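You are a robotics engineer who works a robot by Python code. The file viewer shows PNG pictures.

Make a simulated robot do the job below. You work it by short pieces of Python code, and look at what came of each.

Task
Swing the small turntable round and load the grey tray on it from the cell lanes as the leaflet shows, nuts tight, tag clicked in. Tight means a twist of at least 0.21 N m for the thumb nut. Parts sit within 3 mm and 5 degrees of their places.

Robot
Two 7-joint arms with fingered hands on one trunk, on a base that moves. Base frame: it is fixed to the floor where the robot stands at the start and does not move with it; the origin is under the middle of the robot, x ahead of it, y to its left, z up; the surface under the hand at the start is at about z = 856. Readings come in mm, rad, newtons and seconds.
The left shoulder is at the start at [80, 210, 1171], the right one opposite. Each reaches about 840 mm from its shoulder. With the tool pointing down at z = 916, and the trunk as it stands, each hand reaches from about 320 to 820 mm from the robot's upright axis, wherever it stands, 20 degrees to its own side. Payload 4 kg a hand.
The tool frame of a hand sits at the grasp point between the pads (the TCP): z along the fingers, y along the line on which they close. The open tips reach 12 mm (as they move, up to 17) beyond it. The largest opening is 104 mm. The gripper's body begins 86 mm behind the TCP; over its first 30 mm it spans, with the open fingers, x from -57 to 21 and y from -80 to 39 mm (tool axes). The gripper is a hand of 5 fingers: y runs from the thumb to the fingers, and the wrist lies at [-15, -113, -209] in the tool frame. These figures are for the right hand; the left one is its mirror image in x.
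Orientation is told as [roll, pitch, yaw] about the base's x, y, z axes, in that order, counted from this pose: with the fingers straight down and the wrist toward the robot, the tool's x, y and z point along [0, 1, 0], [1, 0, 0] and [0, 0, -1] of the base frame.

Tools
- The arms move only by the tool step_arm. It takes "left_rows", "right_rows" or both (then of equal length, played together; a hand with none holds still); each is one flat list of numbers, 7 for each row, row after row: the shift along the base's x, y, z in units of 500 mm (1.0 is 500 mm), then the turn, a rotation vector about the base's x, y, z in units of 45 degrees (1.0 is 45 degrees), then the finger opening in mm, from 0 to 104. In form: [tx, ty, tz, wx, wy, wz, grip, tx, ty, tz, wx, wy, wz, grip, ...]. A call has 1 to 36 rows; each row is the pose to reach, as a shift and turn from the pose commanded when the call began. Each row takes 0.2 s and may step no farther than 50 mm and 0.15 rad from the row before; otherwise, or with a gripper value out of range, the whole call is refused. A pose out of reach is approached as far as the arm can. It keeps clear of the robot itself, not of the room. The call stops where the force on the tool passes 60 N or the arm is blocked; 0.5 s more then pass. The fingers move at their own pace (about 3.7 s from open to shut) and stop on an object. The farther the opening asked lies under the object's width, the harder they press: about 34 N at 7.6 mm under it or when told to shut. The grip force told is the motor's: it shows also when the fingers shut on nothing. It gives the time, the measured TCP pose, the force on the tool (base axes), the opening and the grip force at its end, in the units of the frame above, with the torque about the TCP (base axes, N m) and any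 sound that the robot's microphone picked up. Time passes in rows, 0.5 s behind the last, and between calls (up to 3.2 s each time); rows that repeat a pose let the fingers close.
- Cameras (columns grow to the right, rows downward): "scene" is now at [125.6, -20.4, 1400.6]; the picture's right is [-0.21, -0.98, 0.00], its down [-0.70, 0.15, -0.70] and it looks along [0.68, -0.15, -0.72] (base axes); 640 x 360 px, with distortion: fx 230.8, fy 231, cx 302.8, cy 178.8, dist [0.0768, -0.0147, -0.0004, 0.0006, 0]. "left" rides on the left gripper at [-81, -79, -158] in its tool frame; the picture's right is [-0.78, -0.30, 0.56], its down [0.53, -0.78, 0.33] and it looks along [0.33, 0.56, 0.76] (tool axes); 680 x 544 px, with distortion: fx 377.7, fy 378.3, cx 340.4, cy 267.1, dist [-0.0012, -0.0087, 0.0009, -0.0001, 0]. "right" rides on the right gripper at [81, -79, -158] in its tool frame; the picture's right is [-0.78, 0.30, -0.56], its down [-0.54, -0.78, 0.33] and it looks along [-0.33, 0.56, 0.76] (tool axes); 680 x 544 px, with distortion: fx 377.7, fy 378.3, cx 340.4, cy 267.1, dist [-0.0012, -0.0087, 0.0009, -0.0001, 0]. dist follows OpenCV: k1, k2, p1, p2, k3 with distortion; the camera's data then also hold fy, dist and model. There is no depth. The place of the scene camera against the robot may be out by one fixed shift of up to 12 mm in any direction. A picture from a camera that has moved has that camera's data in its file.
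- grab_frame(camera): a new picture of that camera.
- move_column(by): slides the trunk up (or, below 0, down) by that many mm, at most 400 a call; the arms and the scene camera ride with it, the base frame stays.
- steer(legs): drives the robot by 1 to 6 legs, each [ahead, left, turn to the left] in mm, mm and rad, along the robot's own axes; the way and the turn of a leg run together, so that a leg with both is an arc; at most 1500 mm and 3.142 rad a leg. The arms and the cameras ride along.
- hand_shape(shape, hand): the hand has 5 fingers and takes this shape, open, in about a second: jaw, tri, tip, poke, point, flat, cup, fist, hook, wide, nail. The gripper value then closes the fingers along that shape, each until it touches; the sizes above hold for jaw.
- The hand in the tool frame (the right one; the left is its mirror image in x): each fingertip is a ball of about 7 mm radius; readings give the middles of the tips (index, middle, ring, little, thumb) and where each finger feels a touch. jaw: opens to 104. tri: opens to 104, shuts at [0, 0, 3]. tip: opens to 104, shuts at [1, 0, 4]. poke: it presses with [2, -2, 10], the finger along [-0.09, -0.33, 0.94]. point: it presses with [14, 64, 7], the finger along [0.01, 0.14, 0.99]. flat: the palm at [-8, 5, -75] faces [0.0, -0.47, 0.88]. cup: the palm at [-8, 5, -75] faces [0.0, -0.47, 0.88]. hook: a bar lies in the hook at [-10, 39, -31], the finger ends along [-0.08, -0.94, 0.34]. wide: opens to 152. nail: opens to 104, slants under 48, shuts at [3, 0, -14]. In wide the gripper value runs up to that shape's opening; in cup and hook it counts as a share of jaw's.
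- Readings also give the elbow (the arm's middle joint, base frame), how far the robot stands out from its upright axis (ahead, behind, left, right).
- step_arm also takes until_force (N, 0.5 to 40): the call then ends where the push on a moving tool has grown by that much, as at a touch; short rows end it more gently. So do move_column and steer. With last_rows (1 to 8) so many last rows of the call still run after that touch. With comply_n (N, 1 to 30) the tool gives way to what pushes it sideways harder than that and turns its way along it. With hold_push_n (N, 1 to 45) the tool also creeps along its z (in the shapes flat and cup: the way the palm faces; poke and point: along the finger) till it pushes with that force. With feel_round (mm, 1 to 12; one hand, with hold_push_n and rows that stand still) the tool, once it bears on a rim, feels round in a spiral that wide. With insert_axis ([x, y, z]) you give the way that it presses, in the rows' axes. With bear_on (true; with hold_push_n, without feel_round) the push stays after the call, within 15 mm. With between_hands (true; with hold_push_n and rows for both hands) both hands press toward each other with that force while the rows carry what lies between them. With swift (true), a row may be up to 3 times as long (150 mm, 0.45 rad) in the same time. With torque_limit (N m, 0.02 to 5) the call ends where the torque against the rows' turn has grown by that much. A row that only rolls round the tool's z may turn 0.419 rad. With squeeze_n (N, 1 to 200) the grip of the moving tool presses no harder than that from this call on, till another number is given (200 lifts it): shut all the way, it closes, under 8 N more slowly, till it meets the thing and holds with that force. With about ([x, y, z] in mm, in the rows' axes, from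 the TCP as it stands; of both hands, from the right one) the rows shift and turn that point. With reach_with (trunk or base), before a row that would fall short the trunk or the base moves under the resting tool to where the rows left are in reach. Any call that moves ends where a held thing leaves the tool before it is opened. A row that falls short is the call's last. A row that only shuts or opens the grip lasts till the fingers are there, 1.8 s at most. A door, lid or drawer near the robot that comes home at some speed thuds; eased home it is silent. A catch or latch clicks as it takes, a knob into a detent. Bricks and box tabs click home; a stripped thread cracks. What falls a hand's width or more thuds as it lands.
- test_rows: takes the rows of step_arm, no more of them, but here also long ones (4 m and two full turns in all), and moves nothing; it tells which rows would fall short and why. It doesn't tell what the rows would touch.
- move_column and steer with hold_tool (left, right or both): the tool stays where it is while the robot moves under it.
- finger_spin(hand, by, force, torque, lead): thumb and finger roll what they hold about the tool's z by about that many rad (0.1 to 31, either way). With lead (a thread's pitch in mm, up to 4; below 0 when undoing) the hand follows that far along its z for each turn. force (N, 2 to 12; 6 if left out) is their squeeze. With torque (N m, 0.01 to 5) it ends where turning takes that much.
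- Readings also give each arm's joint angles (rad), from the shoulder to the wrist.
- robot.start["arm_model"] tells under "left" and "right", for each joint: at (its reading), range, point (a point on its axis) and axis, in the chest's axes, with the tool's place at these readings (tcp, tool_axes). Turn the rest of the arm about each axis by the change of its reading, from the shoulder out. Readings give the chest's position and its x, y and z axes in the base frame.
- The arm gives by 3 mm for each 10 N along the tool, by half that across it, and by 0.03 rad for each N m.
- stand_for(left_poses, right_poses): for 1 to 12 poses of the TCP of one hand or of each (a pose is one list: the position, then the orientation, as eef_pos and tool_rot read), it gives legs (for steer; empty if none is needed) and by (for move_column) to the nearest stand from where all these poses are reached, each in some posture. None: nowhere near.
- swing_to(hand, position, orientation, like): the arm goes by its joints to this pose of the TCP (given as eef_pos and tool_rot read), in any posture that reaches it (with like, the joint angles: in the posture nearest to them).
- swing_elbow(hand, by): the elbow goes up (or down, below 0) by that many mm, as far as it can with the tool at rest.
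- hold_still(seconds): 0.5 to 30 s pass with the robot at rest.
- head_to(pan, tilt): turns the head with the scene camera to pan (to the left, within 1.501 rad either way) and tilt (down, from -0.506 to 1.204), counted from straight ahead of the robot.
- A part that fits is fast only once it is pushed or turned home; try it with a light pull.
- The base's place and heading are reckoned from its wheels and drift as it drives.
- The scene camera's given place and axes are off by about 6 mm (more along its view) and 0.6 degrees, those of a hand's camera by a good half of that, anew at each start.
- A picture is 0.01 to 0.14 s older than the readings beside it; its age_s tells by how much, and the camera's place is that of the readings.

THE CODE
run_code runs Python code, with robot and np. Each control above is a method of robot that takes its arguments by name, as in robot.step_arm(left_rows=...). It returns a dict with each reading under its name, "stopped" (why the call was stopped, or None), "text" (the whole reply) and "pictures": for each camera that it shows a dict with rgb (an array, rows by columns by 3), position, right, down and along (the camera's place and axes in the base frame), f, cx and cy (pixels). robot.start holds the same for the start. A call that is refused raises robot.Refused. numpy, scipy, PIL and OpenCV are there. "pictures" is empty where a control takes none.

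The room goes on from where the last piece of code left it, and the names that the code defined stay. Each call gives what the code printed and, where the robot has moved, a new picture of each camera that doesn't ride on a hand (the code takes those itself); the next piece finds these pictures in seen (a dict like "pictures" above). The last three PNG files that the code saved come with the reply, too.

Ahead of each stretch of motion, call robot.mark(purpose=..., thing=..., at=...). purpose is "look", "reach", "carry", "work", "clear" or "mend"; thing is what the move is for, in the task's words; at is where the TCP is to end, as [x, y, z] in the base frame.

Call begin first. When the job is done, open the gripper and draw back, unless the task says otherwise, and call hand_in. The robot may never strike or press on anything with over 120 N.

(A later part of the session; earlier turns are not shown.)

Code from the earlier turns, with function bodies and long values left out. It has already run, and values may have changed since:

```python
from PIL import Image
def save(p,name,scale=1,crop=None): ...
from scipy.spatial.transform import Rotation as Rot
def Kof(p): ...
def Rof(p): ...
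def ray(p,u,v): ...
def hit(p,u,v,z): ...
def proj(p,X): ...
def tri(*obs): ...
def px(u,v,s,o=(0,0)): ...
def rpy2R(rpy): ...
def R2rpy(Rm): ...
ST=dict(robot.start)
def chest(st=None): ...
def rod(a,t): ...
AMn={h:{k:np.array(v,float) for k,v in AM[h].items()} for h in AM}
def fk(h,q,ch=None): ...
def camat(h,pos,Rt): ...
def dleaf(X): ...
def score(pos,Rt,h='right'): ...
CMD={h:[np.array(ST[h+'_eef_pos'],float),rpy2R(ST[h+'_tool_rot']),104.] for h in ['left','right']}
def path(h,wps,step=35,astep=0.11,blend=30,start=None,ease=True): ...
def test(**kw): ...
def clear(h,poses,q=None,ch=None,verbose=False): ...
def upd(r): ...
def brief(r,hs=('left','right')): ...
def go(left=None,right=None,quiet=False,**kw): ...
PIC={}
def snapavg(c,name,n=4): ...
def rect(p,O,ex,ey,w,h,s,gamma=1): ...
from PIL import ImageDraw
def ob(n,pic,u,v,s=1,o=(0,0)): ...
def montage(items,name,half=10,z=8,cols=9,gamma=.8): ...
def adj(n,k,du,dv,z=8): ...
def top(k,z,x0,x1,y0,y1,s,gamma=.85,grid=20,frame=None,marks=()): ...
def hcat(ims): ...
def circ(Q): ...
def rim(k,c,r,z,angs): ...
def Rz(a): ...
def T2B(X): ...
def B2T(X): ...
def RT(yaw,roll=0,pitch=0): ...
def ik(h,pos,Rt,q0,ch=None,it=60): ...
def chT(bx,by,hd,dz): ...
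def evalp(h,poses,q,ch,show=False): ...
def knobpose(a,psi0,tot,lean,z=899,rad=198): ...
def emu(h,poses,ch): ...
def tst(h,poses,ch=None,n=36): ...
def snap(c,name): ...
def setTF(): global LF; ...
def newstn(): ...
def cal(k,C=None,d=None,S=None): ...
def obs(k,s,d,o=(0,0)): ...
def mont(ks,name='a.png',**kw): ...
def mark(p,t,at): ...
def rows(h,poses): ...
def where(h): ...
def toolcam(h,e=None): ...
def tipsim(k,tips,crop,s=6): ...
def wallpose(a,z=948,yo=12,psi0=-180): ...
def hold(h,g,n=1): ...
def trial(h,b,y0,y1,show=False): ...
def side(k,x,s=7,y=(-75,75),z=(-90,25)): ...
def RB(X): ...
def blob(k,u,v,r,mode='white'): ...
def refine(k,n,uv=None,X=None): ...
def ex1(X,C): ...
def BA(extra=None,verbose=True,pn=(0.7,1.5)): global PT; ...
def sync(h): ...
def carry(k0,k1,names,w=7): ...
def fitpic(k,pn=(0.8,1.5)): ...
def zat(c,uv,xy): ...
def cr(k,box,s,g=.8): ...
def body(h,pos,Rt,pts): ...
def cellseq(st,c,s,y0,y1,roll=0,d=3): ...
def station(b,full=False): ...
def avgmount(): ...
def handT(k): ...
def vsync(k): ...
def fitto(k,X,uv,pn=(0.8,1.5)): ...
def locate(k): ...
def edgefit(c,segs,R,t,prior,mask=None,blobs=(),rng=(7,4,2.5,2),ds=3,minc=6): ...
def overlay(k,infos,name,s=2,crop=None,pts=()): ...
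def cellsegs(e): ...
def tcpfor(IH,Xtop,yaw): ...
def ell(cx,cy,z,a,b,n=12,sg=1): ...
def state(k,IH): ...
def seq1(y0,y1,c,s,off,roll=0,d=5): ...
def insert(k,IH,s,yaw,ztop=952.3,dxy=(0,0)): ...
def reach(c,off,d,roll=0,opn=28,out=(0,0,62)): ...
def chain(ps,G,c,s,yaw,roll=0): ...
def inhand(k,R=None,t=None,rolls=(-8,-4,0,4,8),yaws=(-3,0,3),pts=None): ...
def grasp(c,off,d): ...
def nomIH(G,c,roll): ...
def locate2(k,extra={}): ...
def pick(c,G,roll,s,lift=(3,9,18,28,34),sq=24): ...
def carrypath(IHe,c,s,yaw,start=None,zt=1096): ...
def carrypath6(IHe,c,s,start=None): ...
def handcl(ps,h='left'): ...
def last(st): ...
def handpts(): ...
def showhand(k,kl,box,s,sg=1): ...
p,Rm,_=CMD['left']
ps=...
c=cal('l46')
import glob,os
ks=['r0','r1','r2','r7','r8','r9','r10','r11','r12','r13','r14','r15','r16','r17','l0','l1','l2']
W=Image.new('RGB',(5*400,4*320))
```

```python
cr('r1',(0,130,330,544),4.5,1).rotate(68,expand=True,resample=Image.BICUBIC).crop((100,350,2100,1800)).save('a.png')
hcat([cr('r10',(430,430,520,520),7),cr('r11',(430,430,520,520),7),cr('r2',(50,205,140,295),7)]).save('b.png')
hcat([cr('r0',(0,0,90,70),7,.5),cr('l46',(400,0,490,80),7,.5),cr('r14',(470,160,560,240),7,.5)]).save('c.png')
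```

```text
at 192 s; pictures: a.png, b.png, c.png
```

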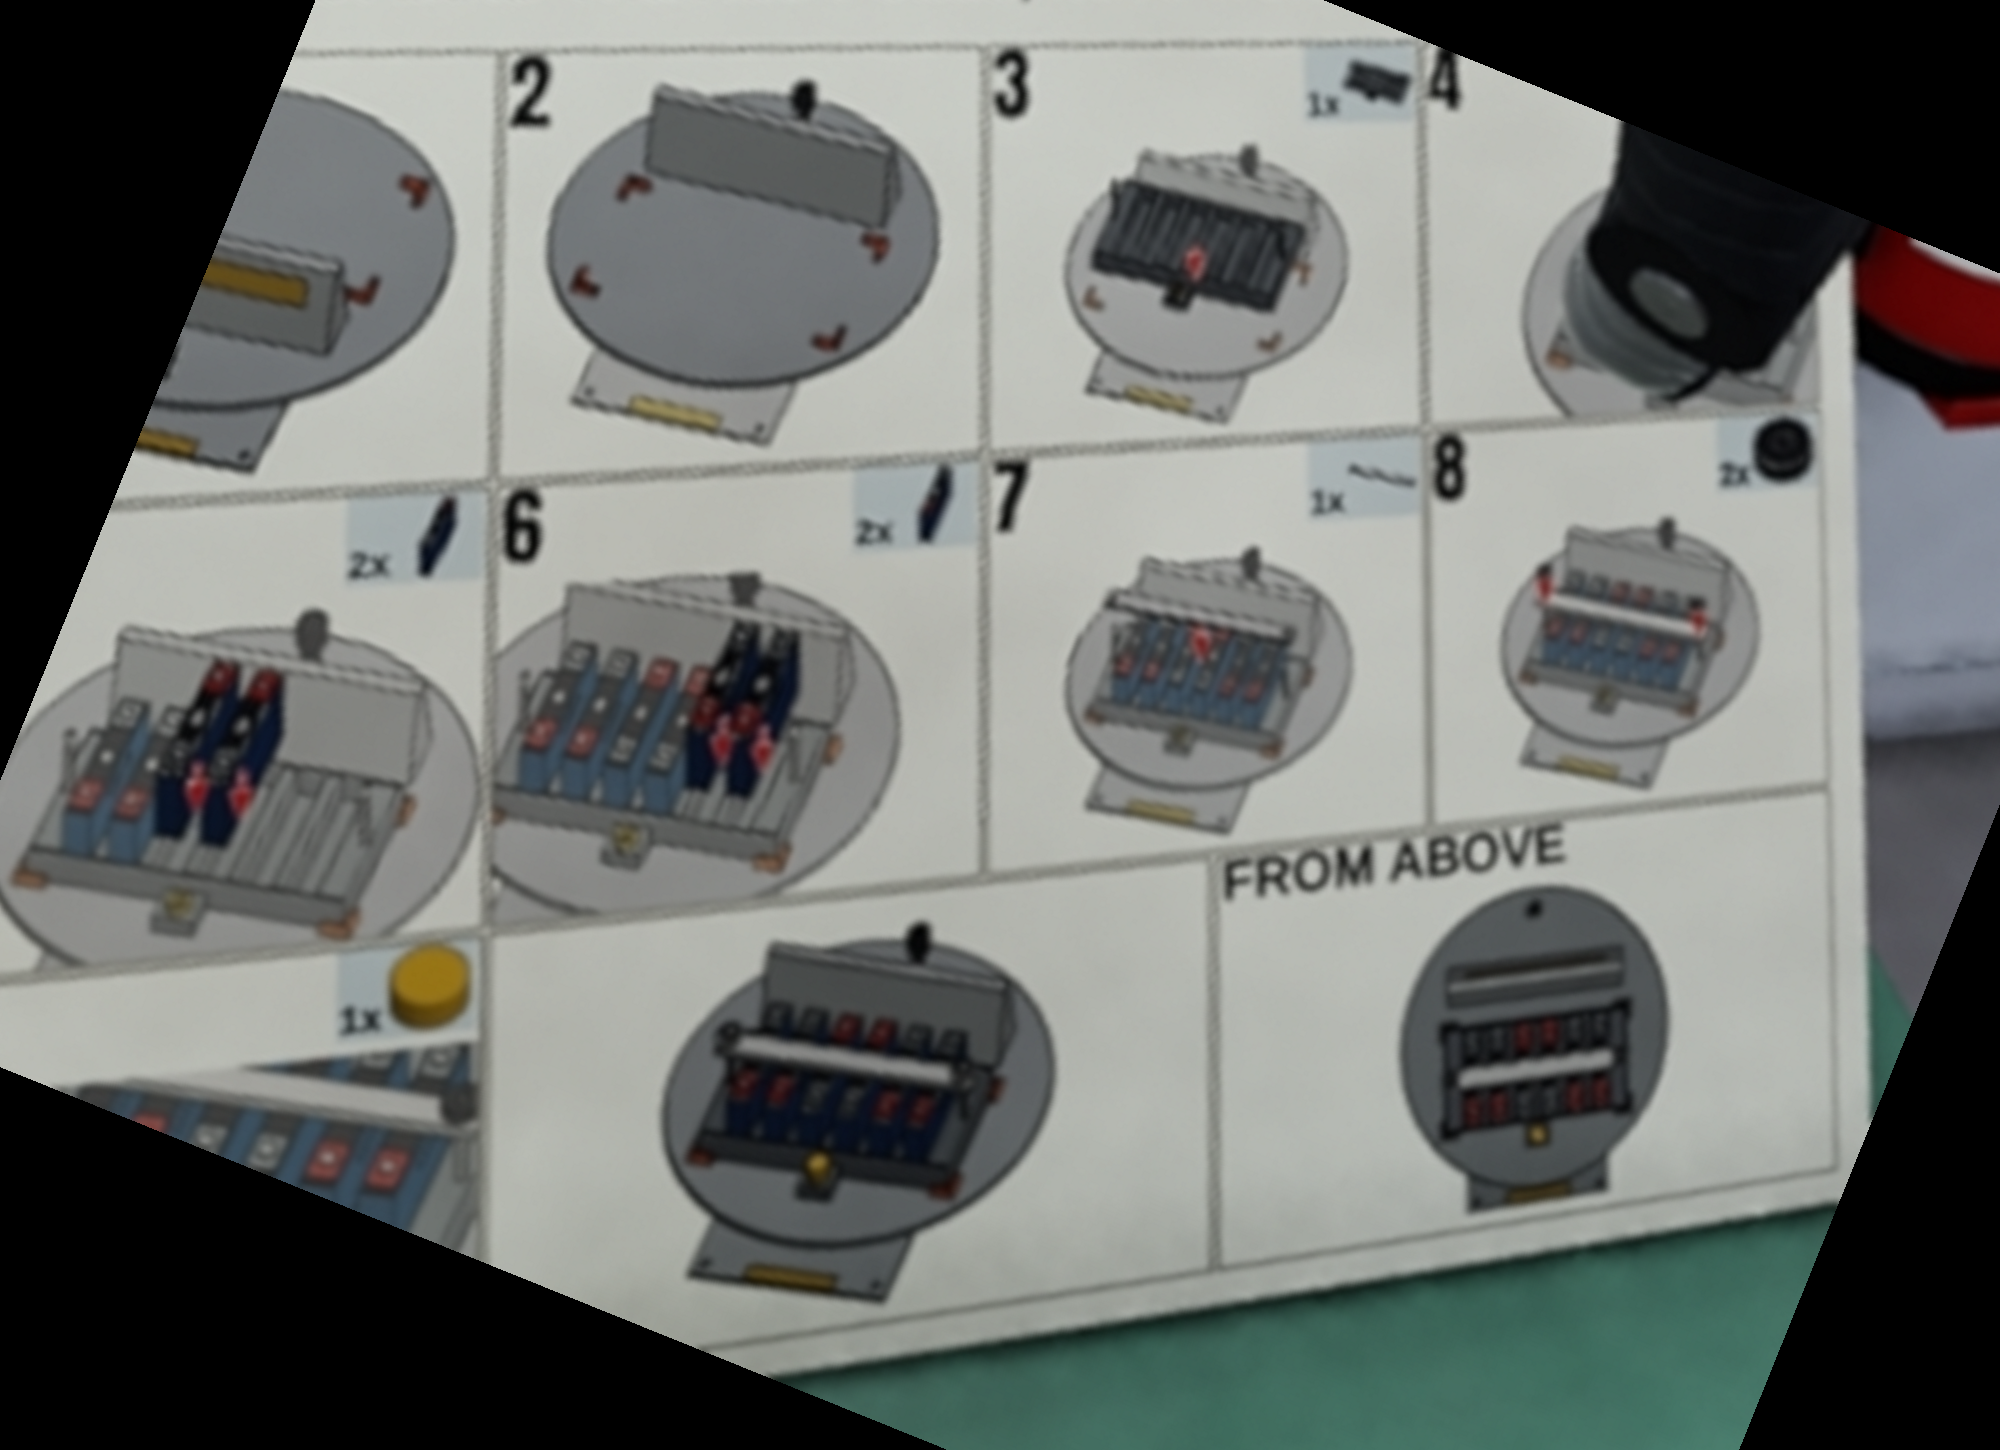

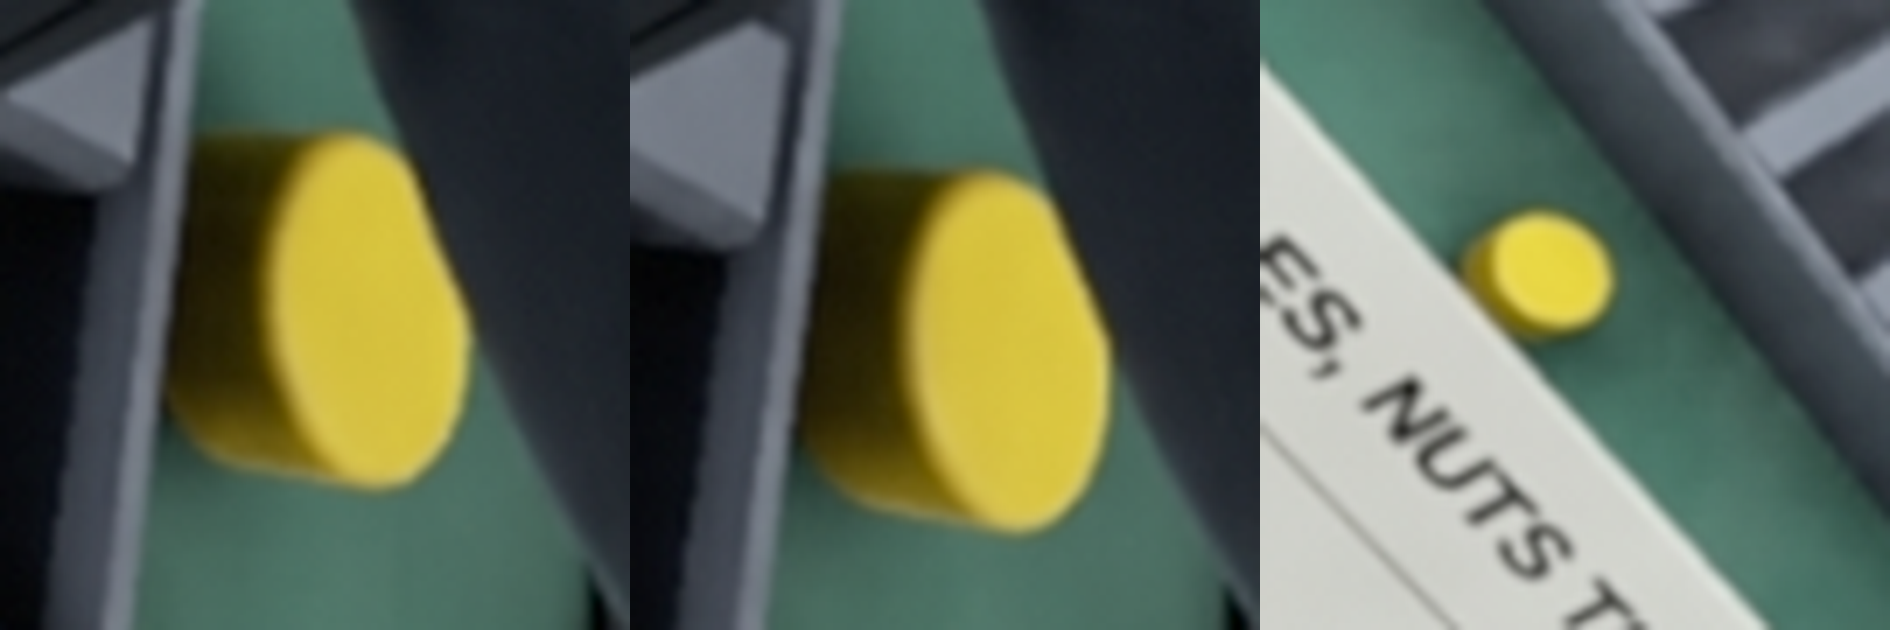

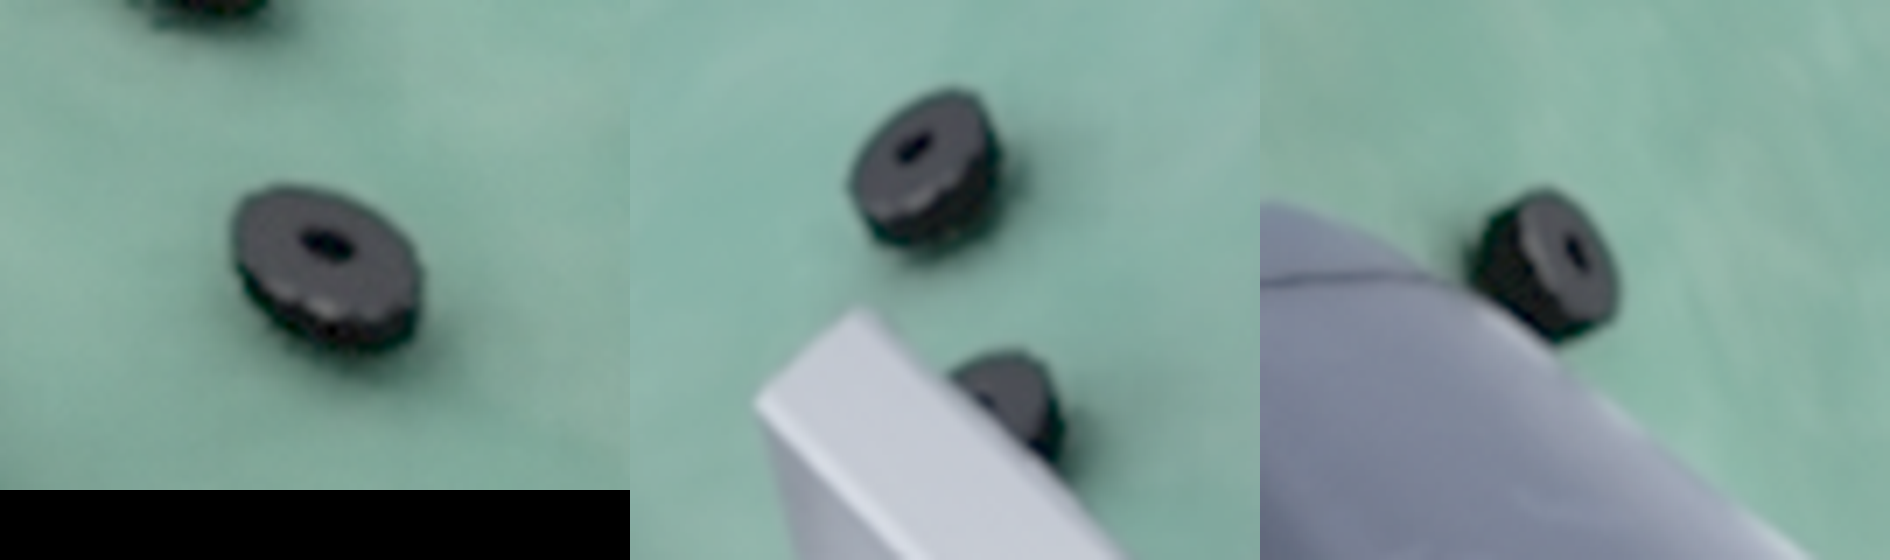

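```python
hcat([cr('r9',(340,430,460,544),7,.6),cr('r12',(430,430,550,544),7,.6)]).save('a.png')
cr('r16',(0,240,240,500),5,.6).save('b.png')
hcat([top('r19',823,-20,160,-640,-260,2.5),top('r16',823,-20,160,-640,-260,2.5)]).save('c.png')
for k in ('r9','r12','r16','r17','r19'): print(k,cal(k)['position'].round(), PIC[k].get('d'))
```

```text
r9 [ 301. -388. 1126.] [ 0.085 -0.338  0.776  0.563  0.405  0.149]
r12 [ 330. -400. 1043.] None
r16 [  81. -517. 1343.] [ 0.247 -0.207  0.673  0.599  1.062 -0.751]
r17 [   2. -474. 1343.] [ 0.276  0.196 -0.686 -1.66   0.15  -0.22 ]
r19 [   2. -475. 1342.] None
at 192 s; pictures: a.png, b.png, c.png
```

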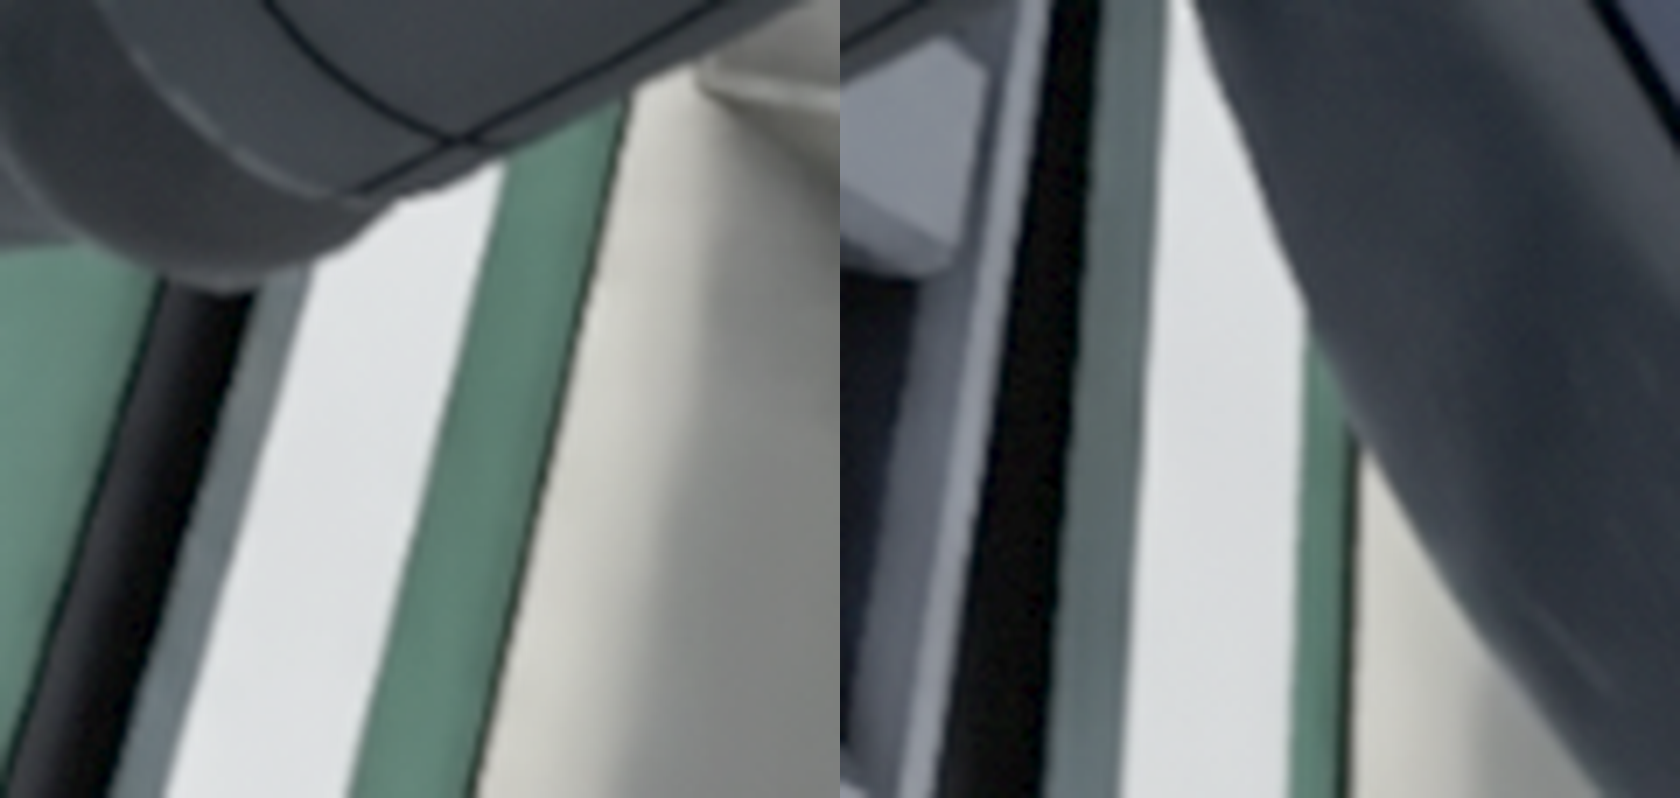

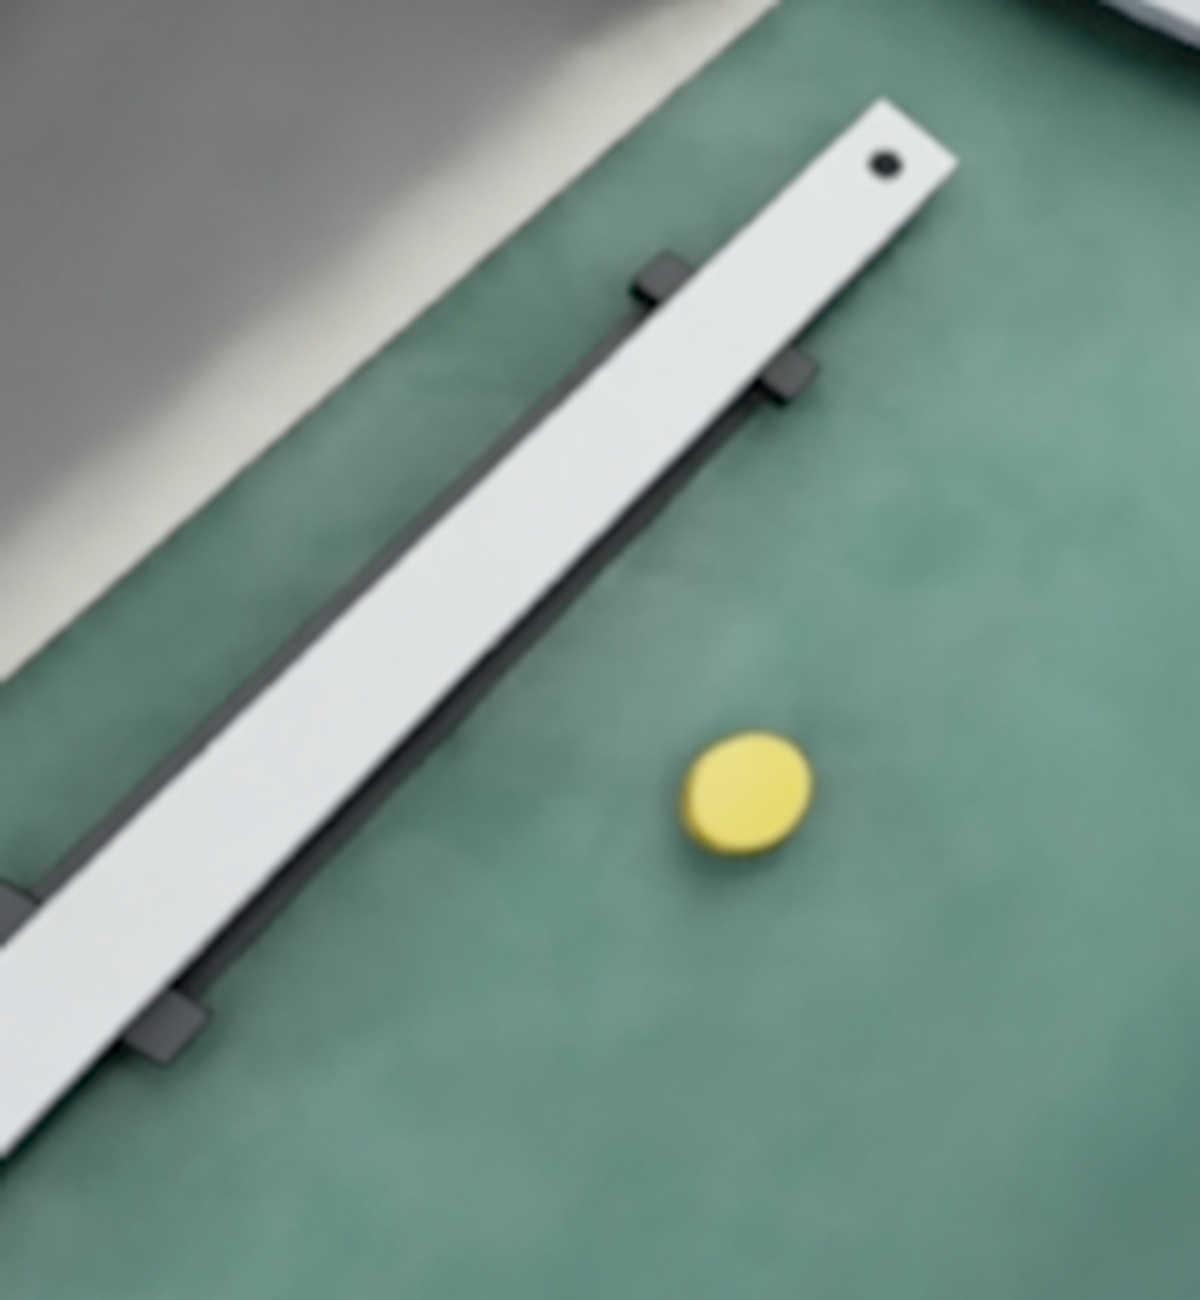

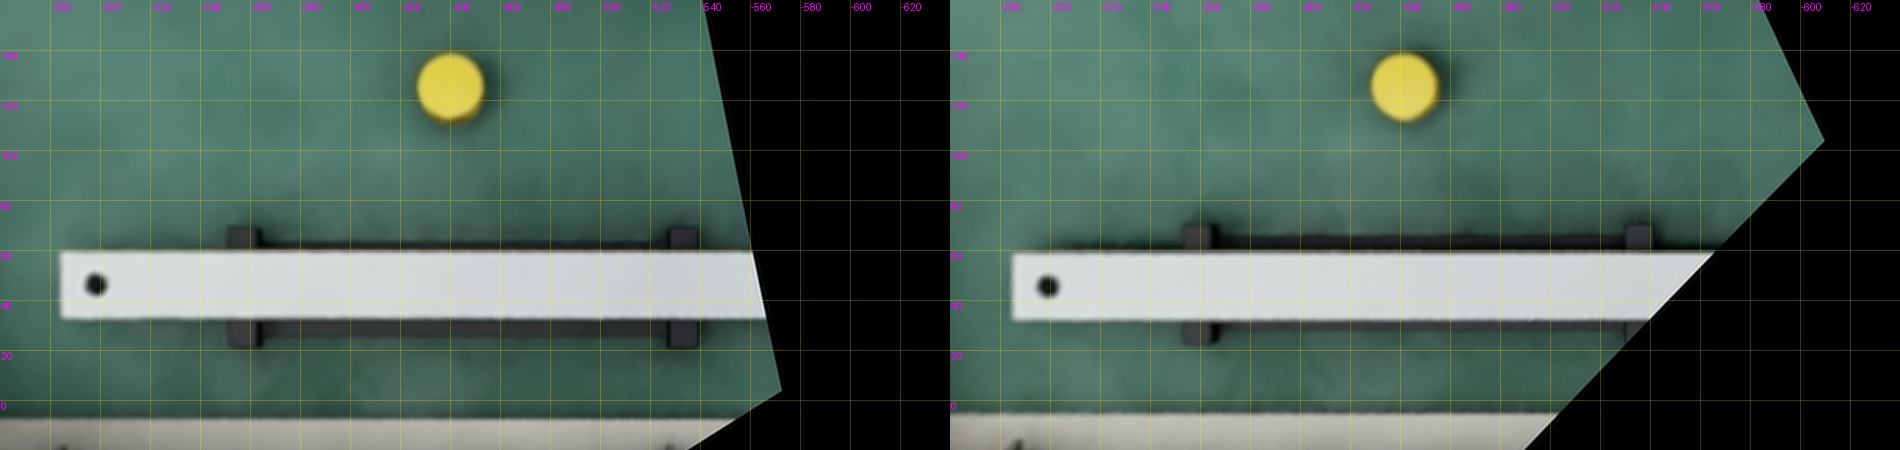

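```python
def hitx(c,u,v,x):
    d=ray(c,u,v);o=np.array(c['position']);return o+d*(x-o[0])/d[0]
c=cal('r9')
for n,(u,v),x in (('top near',(424,500),32.5),('top far',(248,500),59.3),('bot far',(190,500),59.3),('strip top',(100,500),65),('strip bot',(88,500),65)):
    print('r9',n,hitx(c,*px(u,v,7,(340,430)),x).round(1))
c=cal('r12')
for n,(u,v),x in (('top near',(1297-840,600),32.5),('top far',(1133-840,600),59.3),('bot far',(1060-840,600),59.3)):
    print('r12',n,hitx(c,*px(u,v,7,(430,430)),x).round(1))
print(ST['right_joint angles'] if 'right_joint angles' in ST else list(ST))
print(AMn['right']['range'].T.round(2)); print(AMn['left']['range'].T.round(2))
```

```text
r9 top near [  32.5 -451.8  824.3]
r9 top far [  59.3 -441.4  823.5]
r9 bot far [  59.3 -439.9  812.4]
r9 strip top [  65.  -436.3  801.9]
r9 strip bot [  65.  -436.   799.4]
r12 top near [  32.5 -434.2  823.6]
r12 top far [  59.3 -428.3  823.4]
r12 bot far [  59.3 -427.   813.8]
[1.574, 1.494, -1.302, 1.456, 2.098, -1.674, -1.279]
[[-1.87 -1.15 -2.57  0.03 -2.86 -2.01 -3.  ]
 [ 1.87  2.16  2.57  2.57  2.86  2.01  3.  ]]
[[-1.87 -1.15 -2.57  0.03 -2.86 -2.01 -3.  ]
 [ 1.87  2.16  2.57  2.57  2.86  2.01  3.  ]]
at 192 s; pictures: none, as the robot has not moved
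```

```python
hcat([cr('r10',(440,40,560,140),8,.8),cr('r14',(440,50,560,150),8,.8)]).save('a.png')
hcat([cr('l45',(340,470,460,544),8,.6),cr('l46',(410,460,530,534),8,.6)]).save('b.png')
hcat([cr('r12',(440,50,560,150),8,.8),cr('l45',(210,80,290,160),10,.8)]).save('c.png')
```

```text
at 192 s; pictures: a.png, b.png, c.png
```

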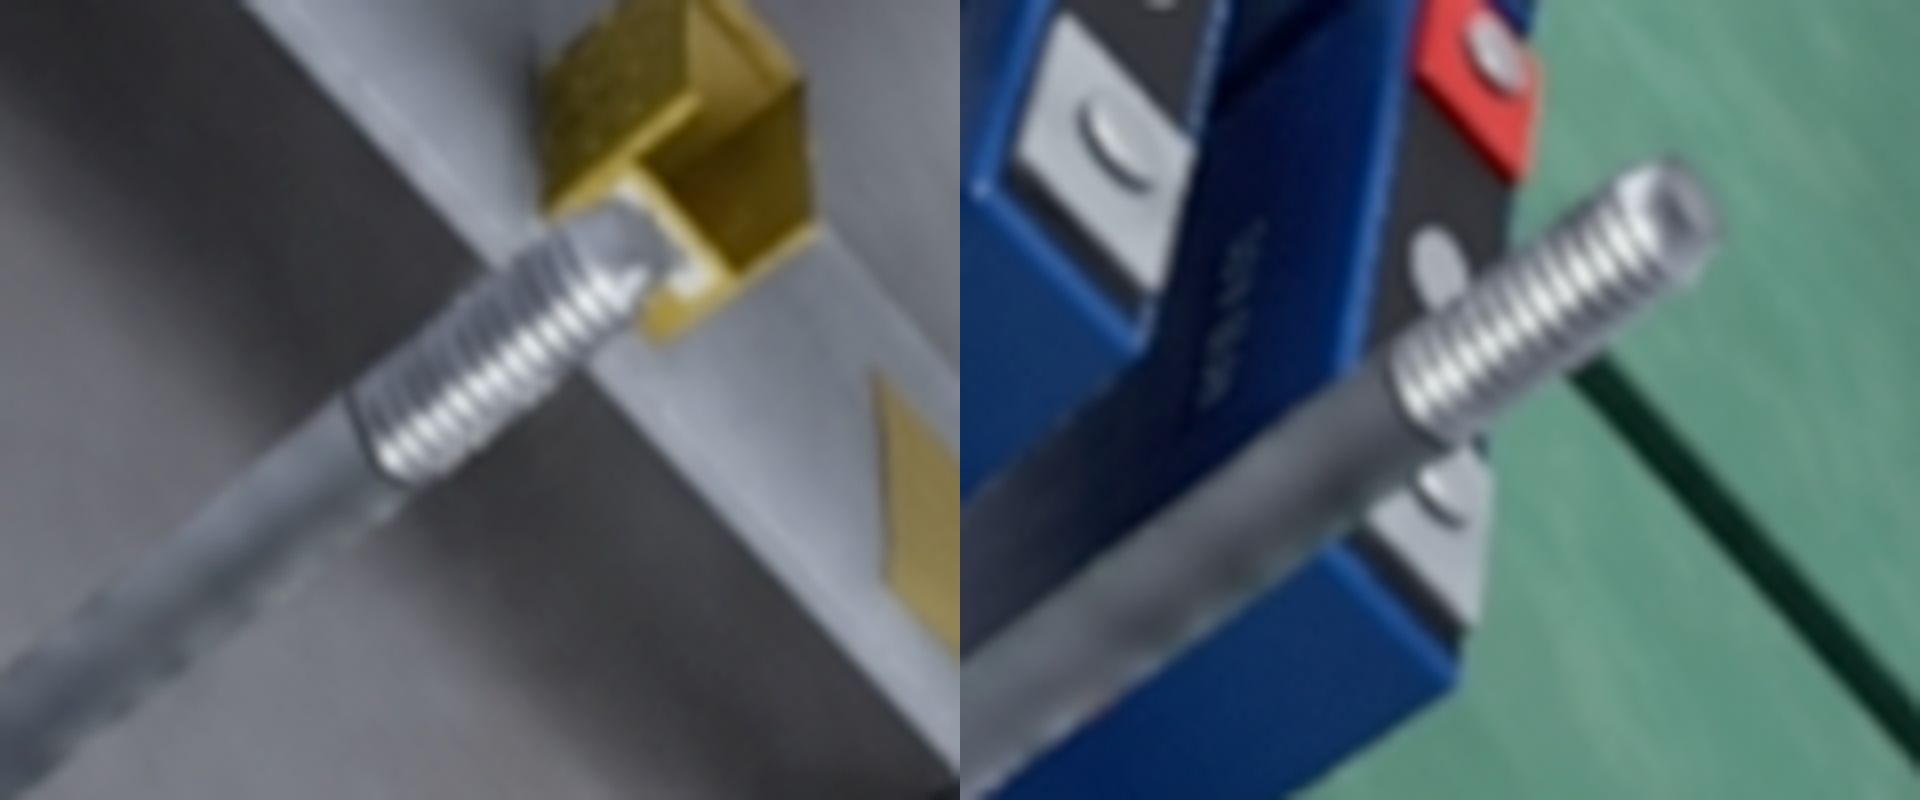

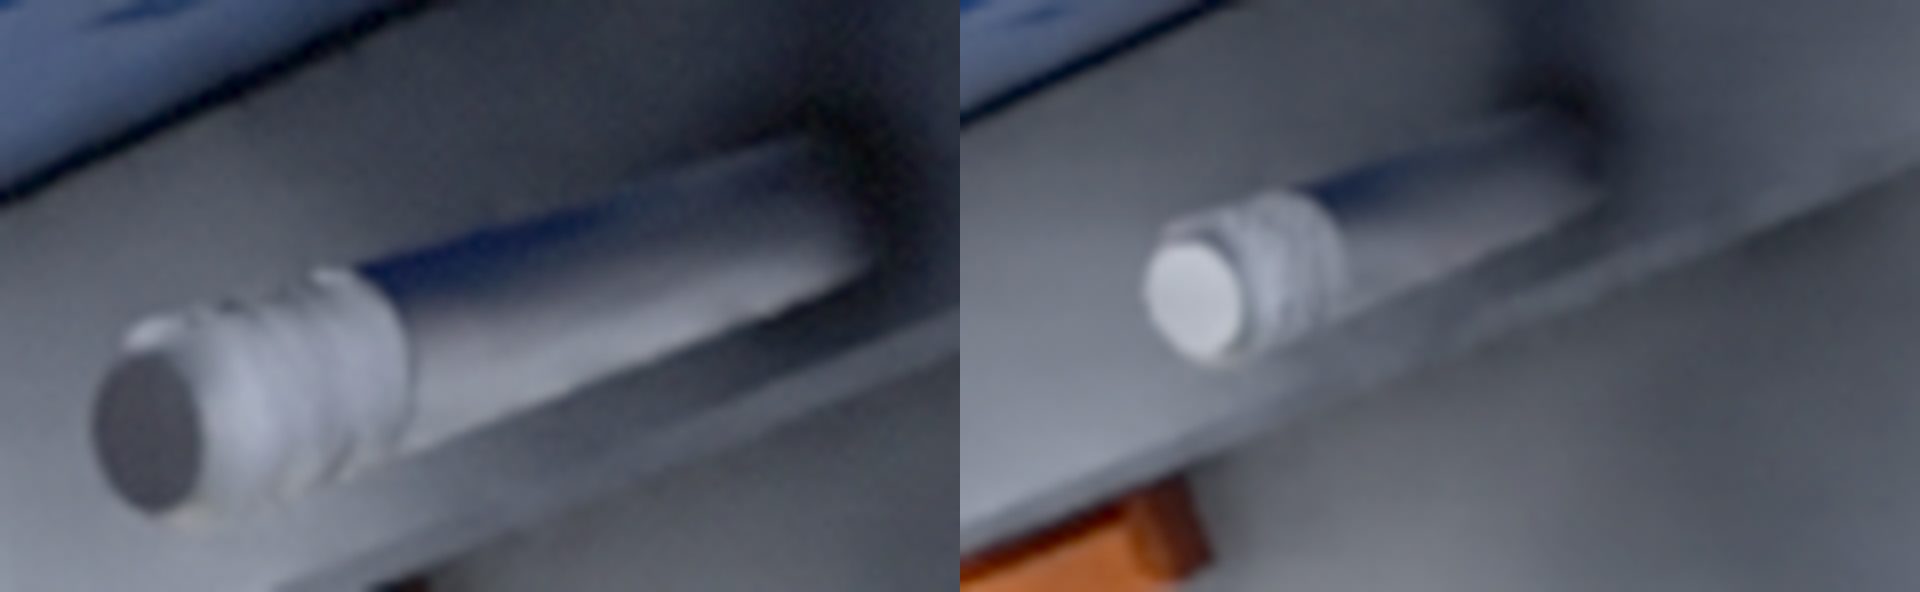

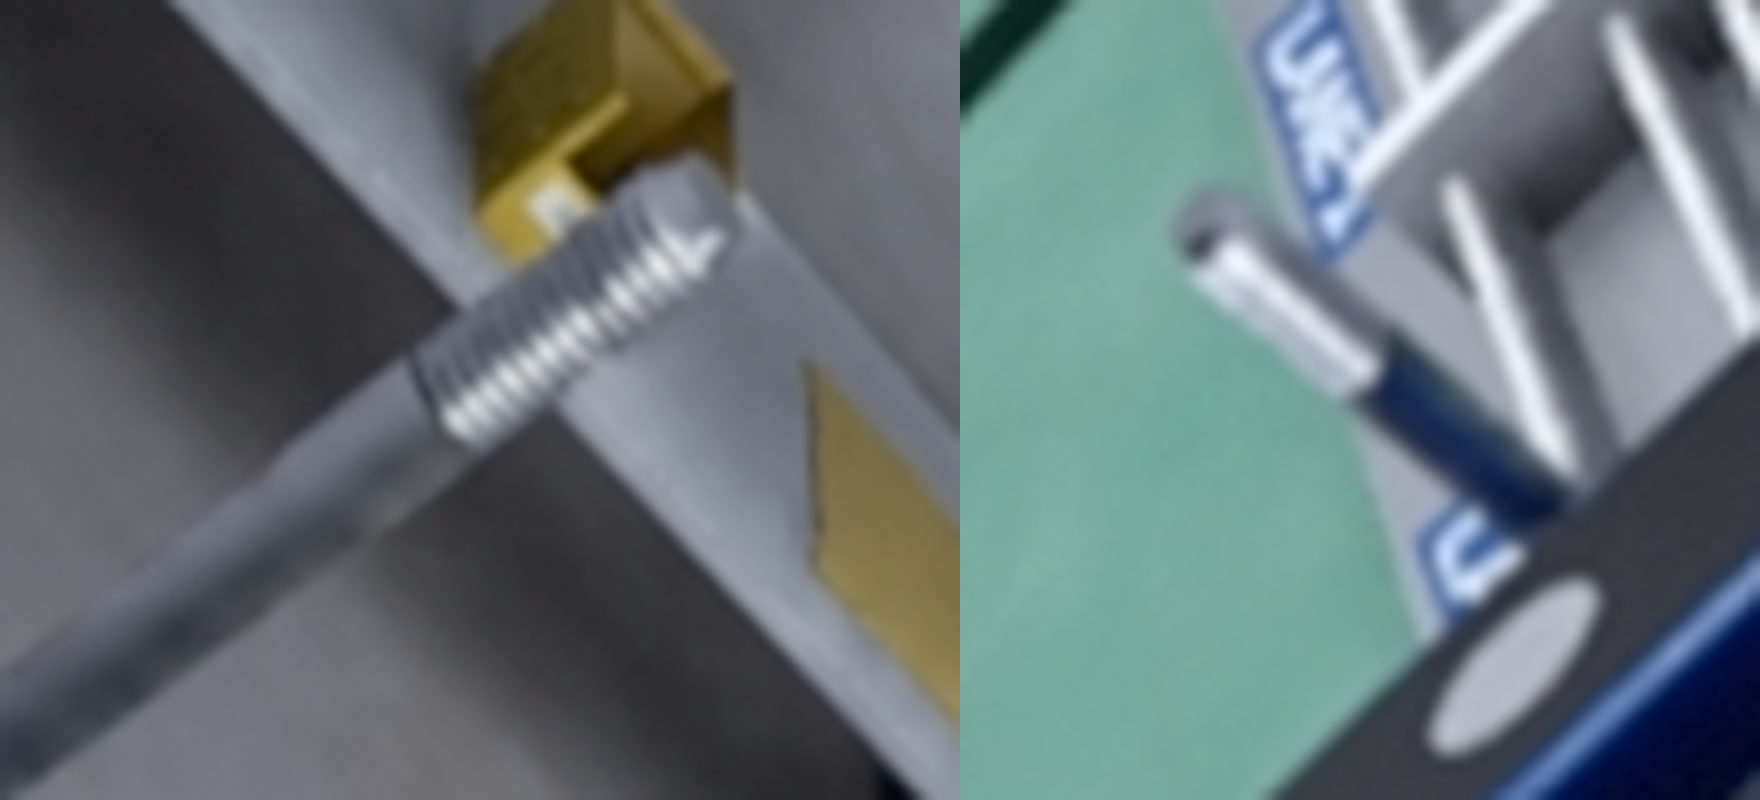

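```python
c=cal('r14')
for n,(u,v) in dict(thread_end=(1408-960,400),first=(1425-960,388),last=(1618-960,232),top=(1690-960,200)).items():
    d=ray(c,*px(u,v,8,(440,50)));o=c['position'];dist=np.linalg.norm(PT['SL'][:2]-o[:2])-(0 if n=='top' else 3.8);print(n,(o+d*dist/np.linalg.norm(d[:2])).round(1))
sync('left');sync('right')
qR=ST['right_joint angles'];qL=ST['left_joint angles']
psR=path('right',[(T2B([62,-445,1080]),RT(160),52),(T2B([46,-446,900]),RT(180),48),(T2B([46,-446,822]),RT(180),48)])
print(tst('right',psR)); o=evalp('right',psR[::2]+psR[-1:],qR,chest(),True)
print(B2T(ST['right_elbow']))
psL=path('left',[(T2B([-20,100,1060]),RT(40),44),(T2B([130,290,980]),RT(-20),44),(T2B([140.6,293.8,865]),RT(-30),44)])
print(tst('left',psL)); o=evalp('left',psL[::2]+psL[-1:],qL,chest(),True)
```

```text
thread_end [-49.8 138.6 969.3]
first [-49.8 138.6 970.5]
last [-50.2 138.8 983.7]
top [-47.8 141.9 986.5]
right hand would fall short: row 21 (row 21: joint 7 at its end (1 is at the shoulder); short by 17.0 mm and 0.0 rad; another posture of the arm reaches the last pose; with reach_with the robot looks for a place from which the rows are in reach)
[  82. -406. 1184.] cl 166 30 e 0.0 [ 1.55  1.49 -1.31  1.42  2.1  -1.7  -1.33] elb [-190. -571. 1317.] wr [  97. -520. 1393.]
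[  78. -413. 1166.] cl 148 30 e 0.0 [ 1.49  1.49 -1.36  1.34  2.1  -1.79 -1.55] elb [-175. -567. 1317.] wr [ 117. -521. 1375.]
[  75. -419. 1148.] cl 130 30 e 0.0 [ 1.44  1.5  -1.44  1.28  2.1  -1.85 -1.77] elb [-160. -564. 1324.] wr [ 135. -517. 1357.]
[  72. -426. 1131.] cl 113 30 e 0.0 [ 1.39  1.53 -1.54  1.23  2.1  -1.89 -1.99] elb [-146. -559. 1334.] wr [ 150. -510. 1340.]
[  68. -433. 1113.] cl 96 30 e 0.0 [ 1.34  1.56 -1.65  1.2   2.09 -1.91 -2.22] elb [-132. -554. 1346.] wr [ 163. -498. 1322.]
[  65. -439. 1095.] cl 81 30 e 0.0 [ 1.29  1.59 -1.76  1.19  2.07 -1.9  -2.43] elb [-118. -547. 1357.] wr [ 171. -483. 1304.]
[  61. -444. 1070.] cl 67 30 e 0.0 [ 1.25  1.6  -1.87  1.2   2.03 -1.87 -2.62] elb [-106. -540. 1362.] wr [ 174. -466. 1280.]
[  55. -445. 1004.] cl 49 29 e 0.0 [ 1.21  1.5  -1.99  1.17  1.92 -1.76 -2.75] elb [ -94. -533. 1334.] wr [ 170. -454. 1214.]
[  49. -446.  938.] cl 64 28 e 0.0 [ 1.15  1.38 -2.06  1.1   1.8  -1.67 -2.87] elb [ -83. -521. 1298.] wr [ 164. -439. 1147.]
[  46. -446.  872.] cl 93 28 e 0.0 [ 1.09  1.23 -2.11  0.95  1.71 -1.58 -2.97] elb [ -74. -501. 1258.] wr [ 160. -431. 1081.]
[  46. -446.  822.] cl 69 16 e 0.036 [ 1.08  1.04 -1.93  0.8   1.46 -1.6  -3.  ] elb [ -69. -483. 1228.] wr [ 155. -431. 1035.]
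[  46. -446.  822.] cl 69 16 e 0.036 [ 1.08  1.04 -1.93  0.8   1.46 -1.6  -3.  ] elb [ -69. -483. 1228.] wr [ 155. -431. 1035.]
[-197.147 -571.805 1321.7  ]
every row is in reach
[ -47.  -60. 1031.] cl 71 31 e 0.0 [-1.71  0.93  1.16  1.4  -1.51 -1.86  1.58] elb [-353. -110. 1162.] wr [ -69. -171. 1241.]
[ -39.  -17. 1039.] cl 113 31 e 0.0 [-1.75  0.83  1.17  1.62 -1.44 -1.76  1.26] elb [-364.  -89. 1139.] wr [ -86. -120. 1249.]
[ -32.   27. 1047.] cl 154 35 e 0.0 [-1.74  0.7   1.17  1.81 -1.29 -1.68  0.96] elb [-365.  -62. 1114.] wr [-100.  -65. 1256.]
[ -25.   70. 1055.] cl 182 35 e 0.0 [-1.68  0.59  1.19  1.97 -1.08 -1.62  0.64] elb [-358.  -35. 1095.] wr [-111.   -5. 1264.]
[ -10.  112. 1054.] cl 212 35 e 0.0 [-1.54  0.52  1.23  2.05 -0.81 -1.54  0.31] elb [-341.  -17. 1085.] wr [-110.   57. 1263.]
[  20.  151. 1038.] cl 242 35 e 0.0 [-1.3   0.51  1.25  1.99 -0.53 -1.45 -0.05] elb [-309.   -4. 1083.] wr [ -89.  119. 1248.]
[  51.  190. 1022.] cl 236 11 e 0.0 [-1.    0.55  1.2   1.85 -0.29 -1.42 -0.42] elb [-265.   11. 1089.] wr [ -63.  182. 1231.]
[  82.  229. 1006.] cl 234 11 e 0.0 [-0.7   0.64  1.11  1.65 -0.14 -1.44 -0.77] elb [-217.   38. 1102.] wr [ -31.  246. 1215.]
[113. 268. 989.] cl 255 11 e 0.0 [-0.42  0.75  1.03  1.37 -0.07 -1.46 -1.07] elb [-173.   79. 1121.] wr [   6.  309. 1198.]
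[133. 291. 950.] cl 285 11 e 0.0 [-0.24  0.81  0.98  1.08 -0.02 -1.4  -1.29] elb [-155.  116. 1133.] wr [  34.  348. 1159.]
[139. 293. 882.] cl 309 11 e 0.0 [-0.11  0.81  0.96  0.79  0.01 -1.25 -1.46] elb [-155.  142. 1133.] wr [  47.  361. 1091.]
[141. 294. 865.] cl 318 11 e 0.0 [-0.07  0.82  0.95  0.7   0.01 -1.2  -1.5 ] elb [-154.  151. 1135.] wr [  50.  364. 1074.]
at 192 s; pictures: scene
```

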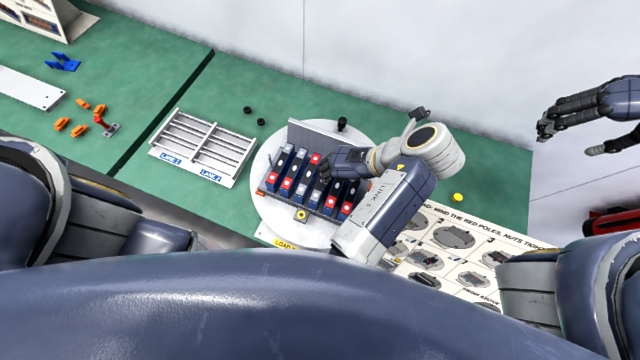

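```python
def manifold(h,p,Rm,q0,ch,n=14,st=.15):
    out=[]
    lo,hi=AMn[h]['range'].T
    def solve(q):
        for k in range(40):
            pp,RR,pts,axs=fk(h,q,ch);e=np.r_[(p-pp)/300,Rot.from_matrix(Rm@RR.T).as_rotvec()];J=np.vstack([np.cross(axs,pp-pts).T/300,axs.T])
            if np.linalg.norm(e)<1e-4: break
            q=q+np.linalg.pinv(J)@(e*min(1,.2/np.linalg.norm(e)))
        return q,J,pts,np.linalg.norm(e)
    for sg in (-1,1):
        q,J,pts,e=solve(np.array(q0,float));v0=np.linalg.svd(J)[2][-1]*sg;L=[]
        for i in range(n):
            b,r=body(h,p,Rm,pts);d=dleaf(b)-r
            if i or sg>0: L.append((q.copy(),d[:24].min(),B2T(pts[3]),np.minimum(q-lo,hi-q).min(),e))
            v=np.linalg.svd(J)[2][-1];v*=np.sign(v@v0);v0=v;q,J,pts,e=solve(q+v*st)
        out+=L[::-1] if sg<0 else L
    return out
ch=chest();print(B2T(ch[0]))
for dz in (0,-60):
    print('dz',dz)
    for q,cl,el,mg,e in manifold('right',T2B([46,-446,822]),RT(180),[1.08,1.04,-1.93,.8,1.46,-1.6,-3],(ch[0]+[0,0,dz],ch[1]),n=9,st=.3): print(q.round(2),round(cl),el.round(),round(mg,2))
```

```text
[-383.351  -96.629 1347.7  ]
dz 0
[ 0.74  0.58 -0.27  0.75 -0.03 -1.94 -3.44] -36 [-125. -352. 1086.] -0.43
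[ 0.83  0.6  -0.5   0.75  0.14 -1.94 -3.37] -35 [-129. -371. 1090.] -0.37
[ 0.92  0.64 -0.71  0.75  0.31 -1.93 -3.31] -31 [-131. -390. 1097.] -0.31
[ 0.99  0.68 -0.93  0.75  0.49 -1.9  -3.25] -23 [-131. -410. 1107.] -0.25
[ 1.04  0.74 -1.14  0.75  0.68 -1.86 -3.19] -14 [-128. -429. 1120.] -0.19
[ 1.07  0.81 -1.34  0.75  0.87 -1.81 -3.14] -1 [-122. -447. 1137.] -0.14
[ 1.08  0.88 -1.54  0.75  1.07 -1.75 -3.1 ] 14 [-112. -462. 1156.] -0.09
[ 1.08  0.96 -1.73  0.75  1.27 -1.68 -3.07] 32 [-100. -473. 1177.] -0.06
[ 1.05  1.04 -1.92  0.75  1.47 -1.6  -3.05] 49 [ -85. -478. 1200.] -0.05
[ 1.01  1.11 -2.11  0.75  1.68 -1.52 -3.05] 67 [ -68. -478. 1223.] -0.05
[ 0.96  1.17 -2.29  0.75  1.88 -1.44 -3.07] 85 [ -49. -472. 1244.] -0.06
[ 0.9   1.23 -2.47  0.75  2.09 -1.37 -3.1 ] 99 [ -31. -461. 1262.] -0.1
[ 0.83  1.27 -2.65  0.75  2.3  -1.31 -3.15] 111 [ -14. -444. 1276.] -0.15
[ 0.76  1.3  -2.82  0.75  2.52 -1.26 -3.21] 120 [   1. -424. 1287.] -0.26
[ 0.68  1.32 -3.    0.75  2.73 -1.22 -3.28] 126 [  14. -402. 1293.] -0.43
[ 0.6   1.33 -3.17  0.75  2.95 -1.2  -3.35] 131 [  24. -377. 1294.] -0.6
[ 0.53  1.32 -3.34  0.75  3.17 -1.19 -3.43] 133 [  31. -352. 1291.] -0.77
dz -60
[ 0.81  0.57 -0.36  0.98  0.02 -2.15 -3.44] -40 [-133. -361. 1025.] -0.43
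[ 0.91  0.6  -0.57  0.98  0.18 -2.14 -3.36] -35 [-137. -382. 1031.] -0.36
[ 1.01  0.65 -0.78  0.98  0.35 -2.12 -3.28] -32 [-140. -404. 1039.] -0.28
[ 1.08  0.71 -0.98  0.98  0.53 -2.09 -3.2 ] -37 [-140. -426. 1052.] -0.2
[ 1.14  0.78 -1.17  0.98  0.72 -2.04 -3.13] -41 [-138. -448. 1068.] -0.12
[ 1.18  0.86 -1.36  0.98  0.92 -1.98 -3.06] -37 [-133. -469. 1088.] -0.06
[ 1.19  0.95 -1.55  0.98  1.11 -1.9  -3.01] -18 [-125. -486. 1113.] -0.01
[ 1.18  1.05 -1.73  0.98  1.3  -1.81 -2.97] 4 [-112. -499. 1141.] 0.03
[ 1.15  1.15 -1.9   0.98  1.5  -1.71 -2.95] 28 [ -96. -506. 1170.] 0.05
[ 1.11  1.24 -2.08  0.98  1.69 -1.61 -2.96] 52 [ -78. -506. 1200.] 0.05
[ 1.05  1.33 -2.26  0.98  1.88 -1.51 -2.98] 73 [ -58. -498. 1227.] 0.02
[ 0.98  1.4  -2.43  0.98  2.08 -1.41 -3.02] 92 [ -39. -484. 1251.] -0.02
[ 0.9   1.46 -2.61  0.98  2.28 -1.33 -3.08] 107 [ -19. -465. 1270.] -0.07
[ 0.81  1.5  -2.78  0.98  2.48 -1.27 -3.15] 118 [  -2. -441. 1285.] -0.21
[ 0.72  1.52 -2.95  0.98  2.68 -1.22 -3.23] 126 [  13. -415. 1293.] -0.39
[ 0.63  1.53 -3.12  0.98  2.89 -1.18 -3.32] 132 [  25. -387. 1297.] -0.55
[ 0.53  1.53 -3.29  0.98  3.1  -1.17 -3.42] 135 [  35. -357. 1295.] -0.72
at 192 s; pictures: none, as the robot has not moved
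```

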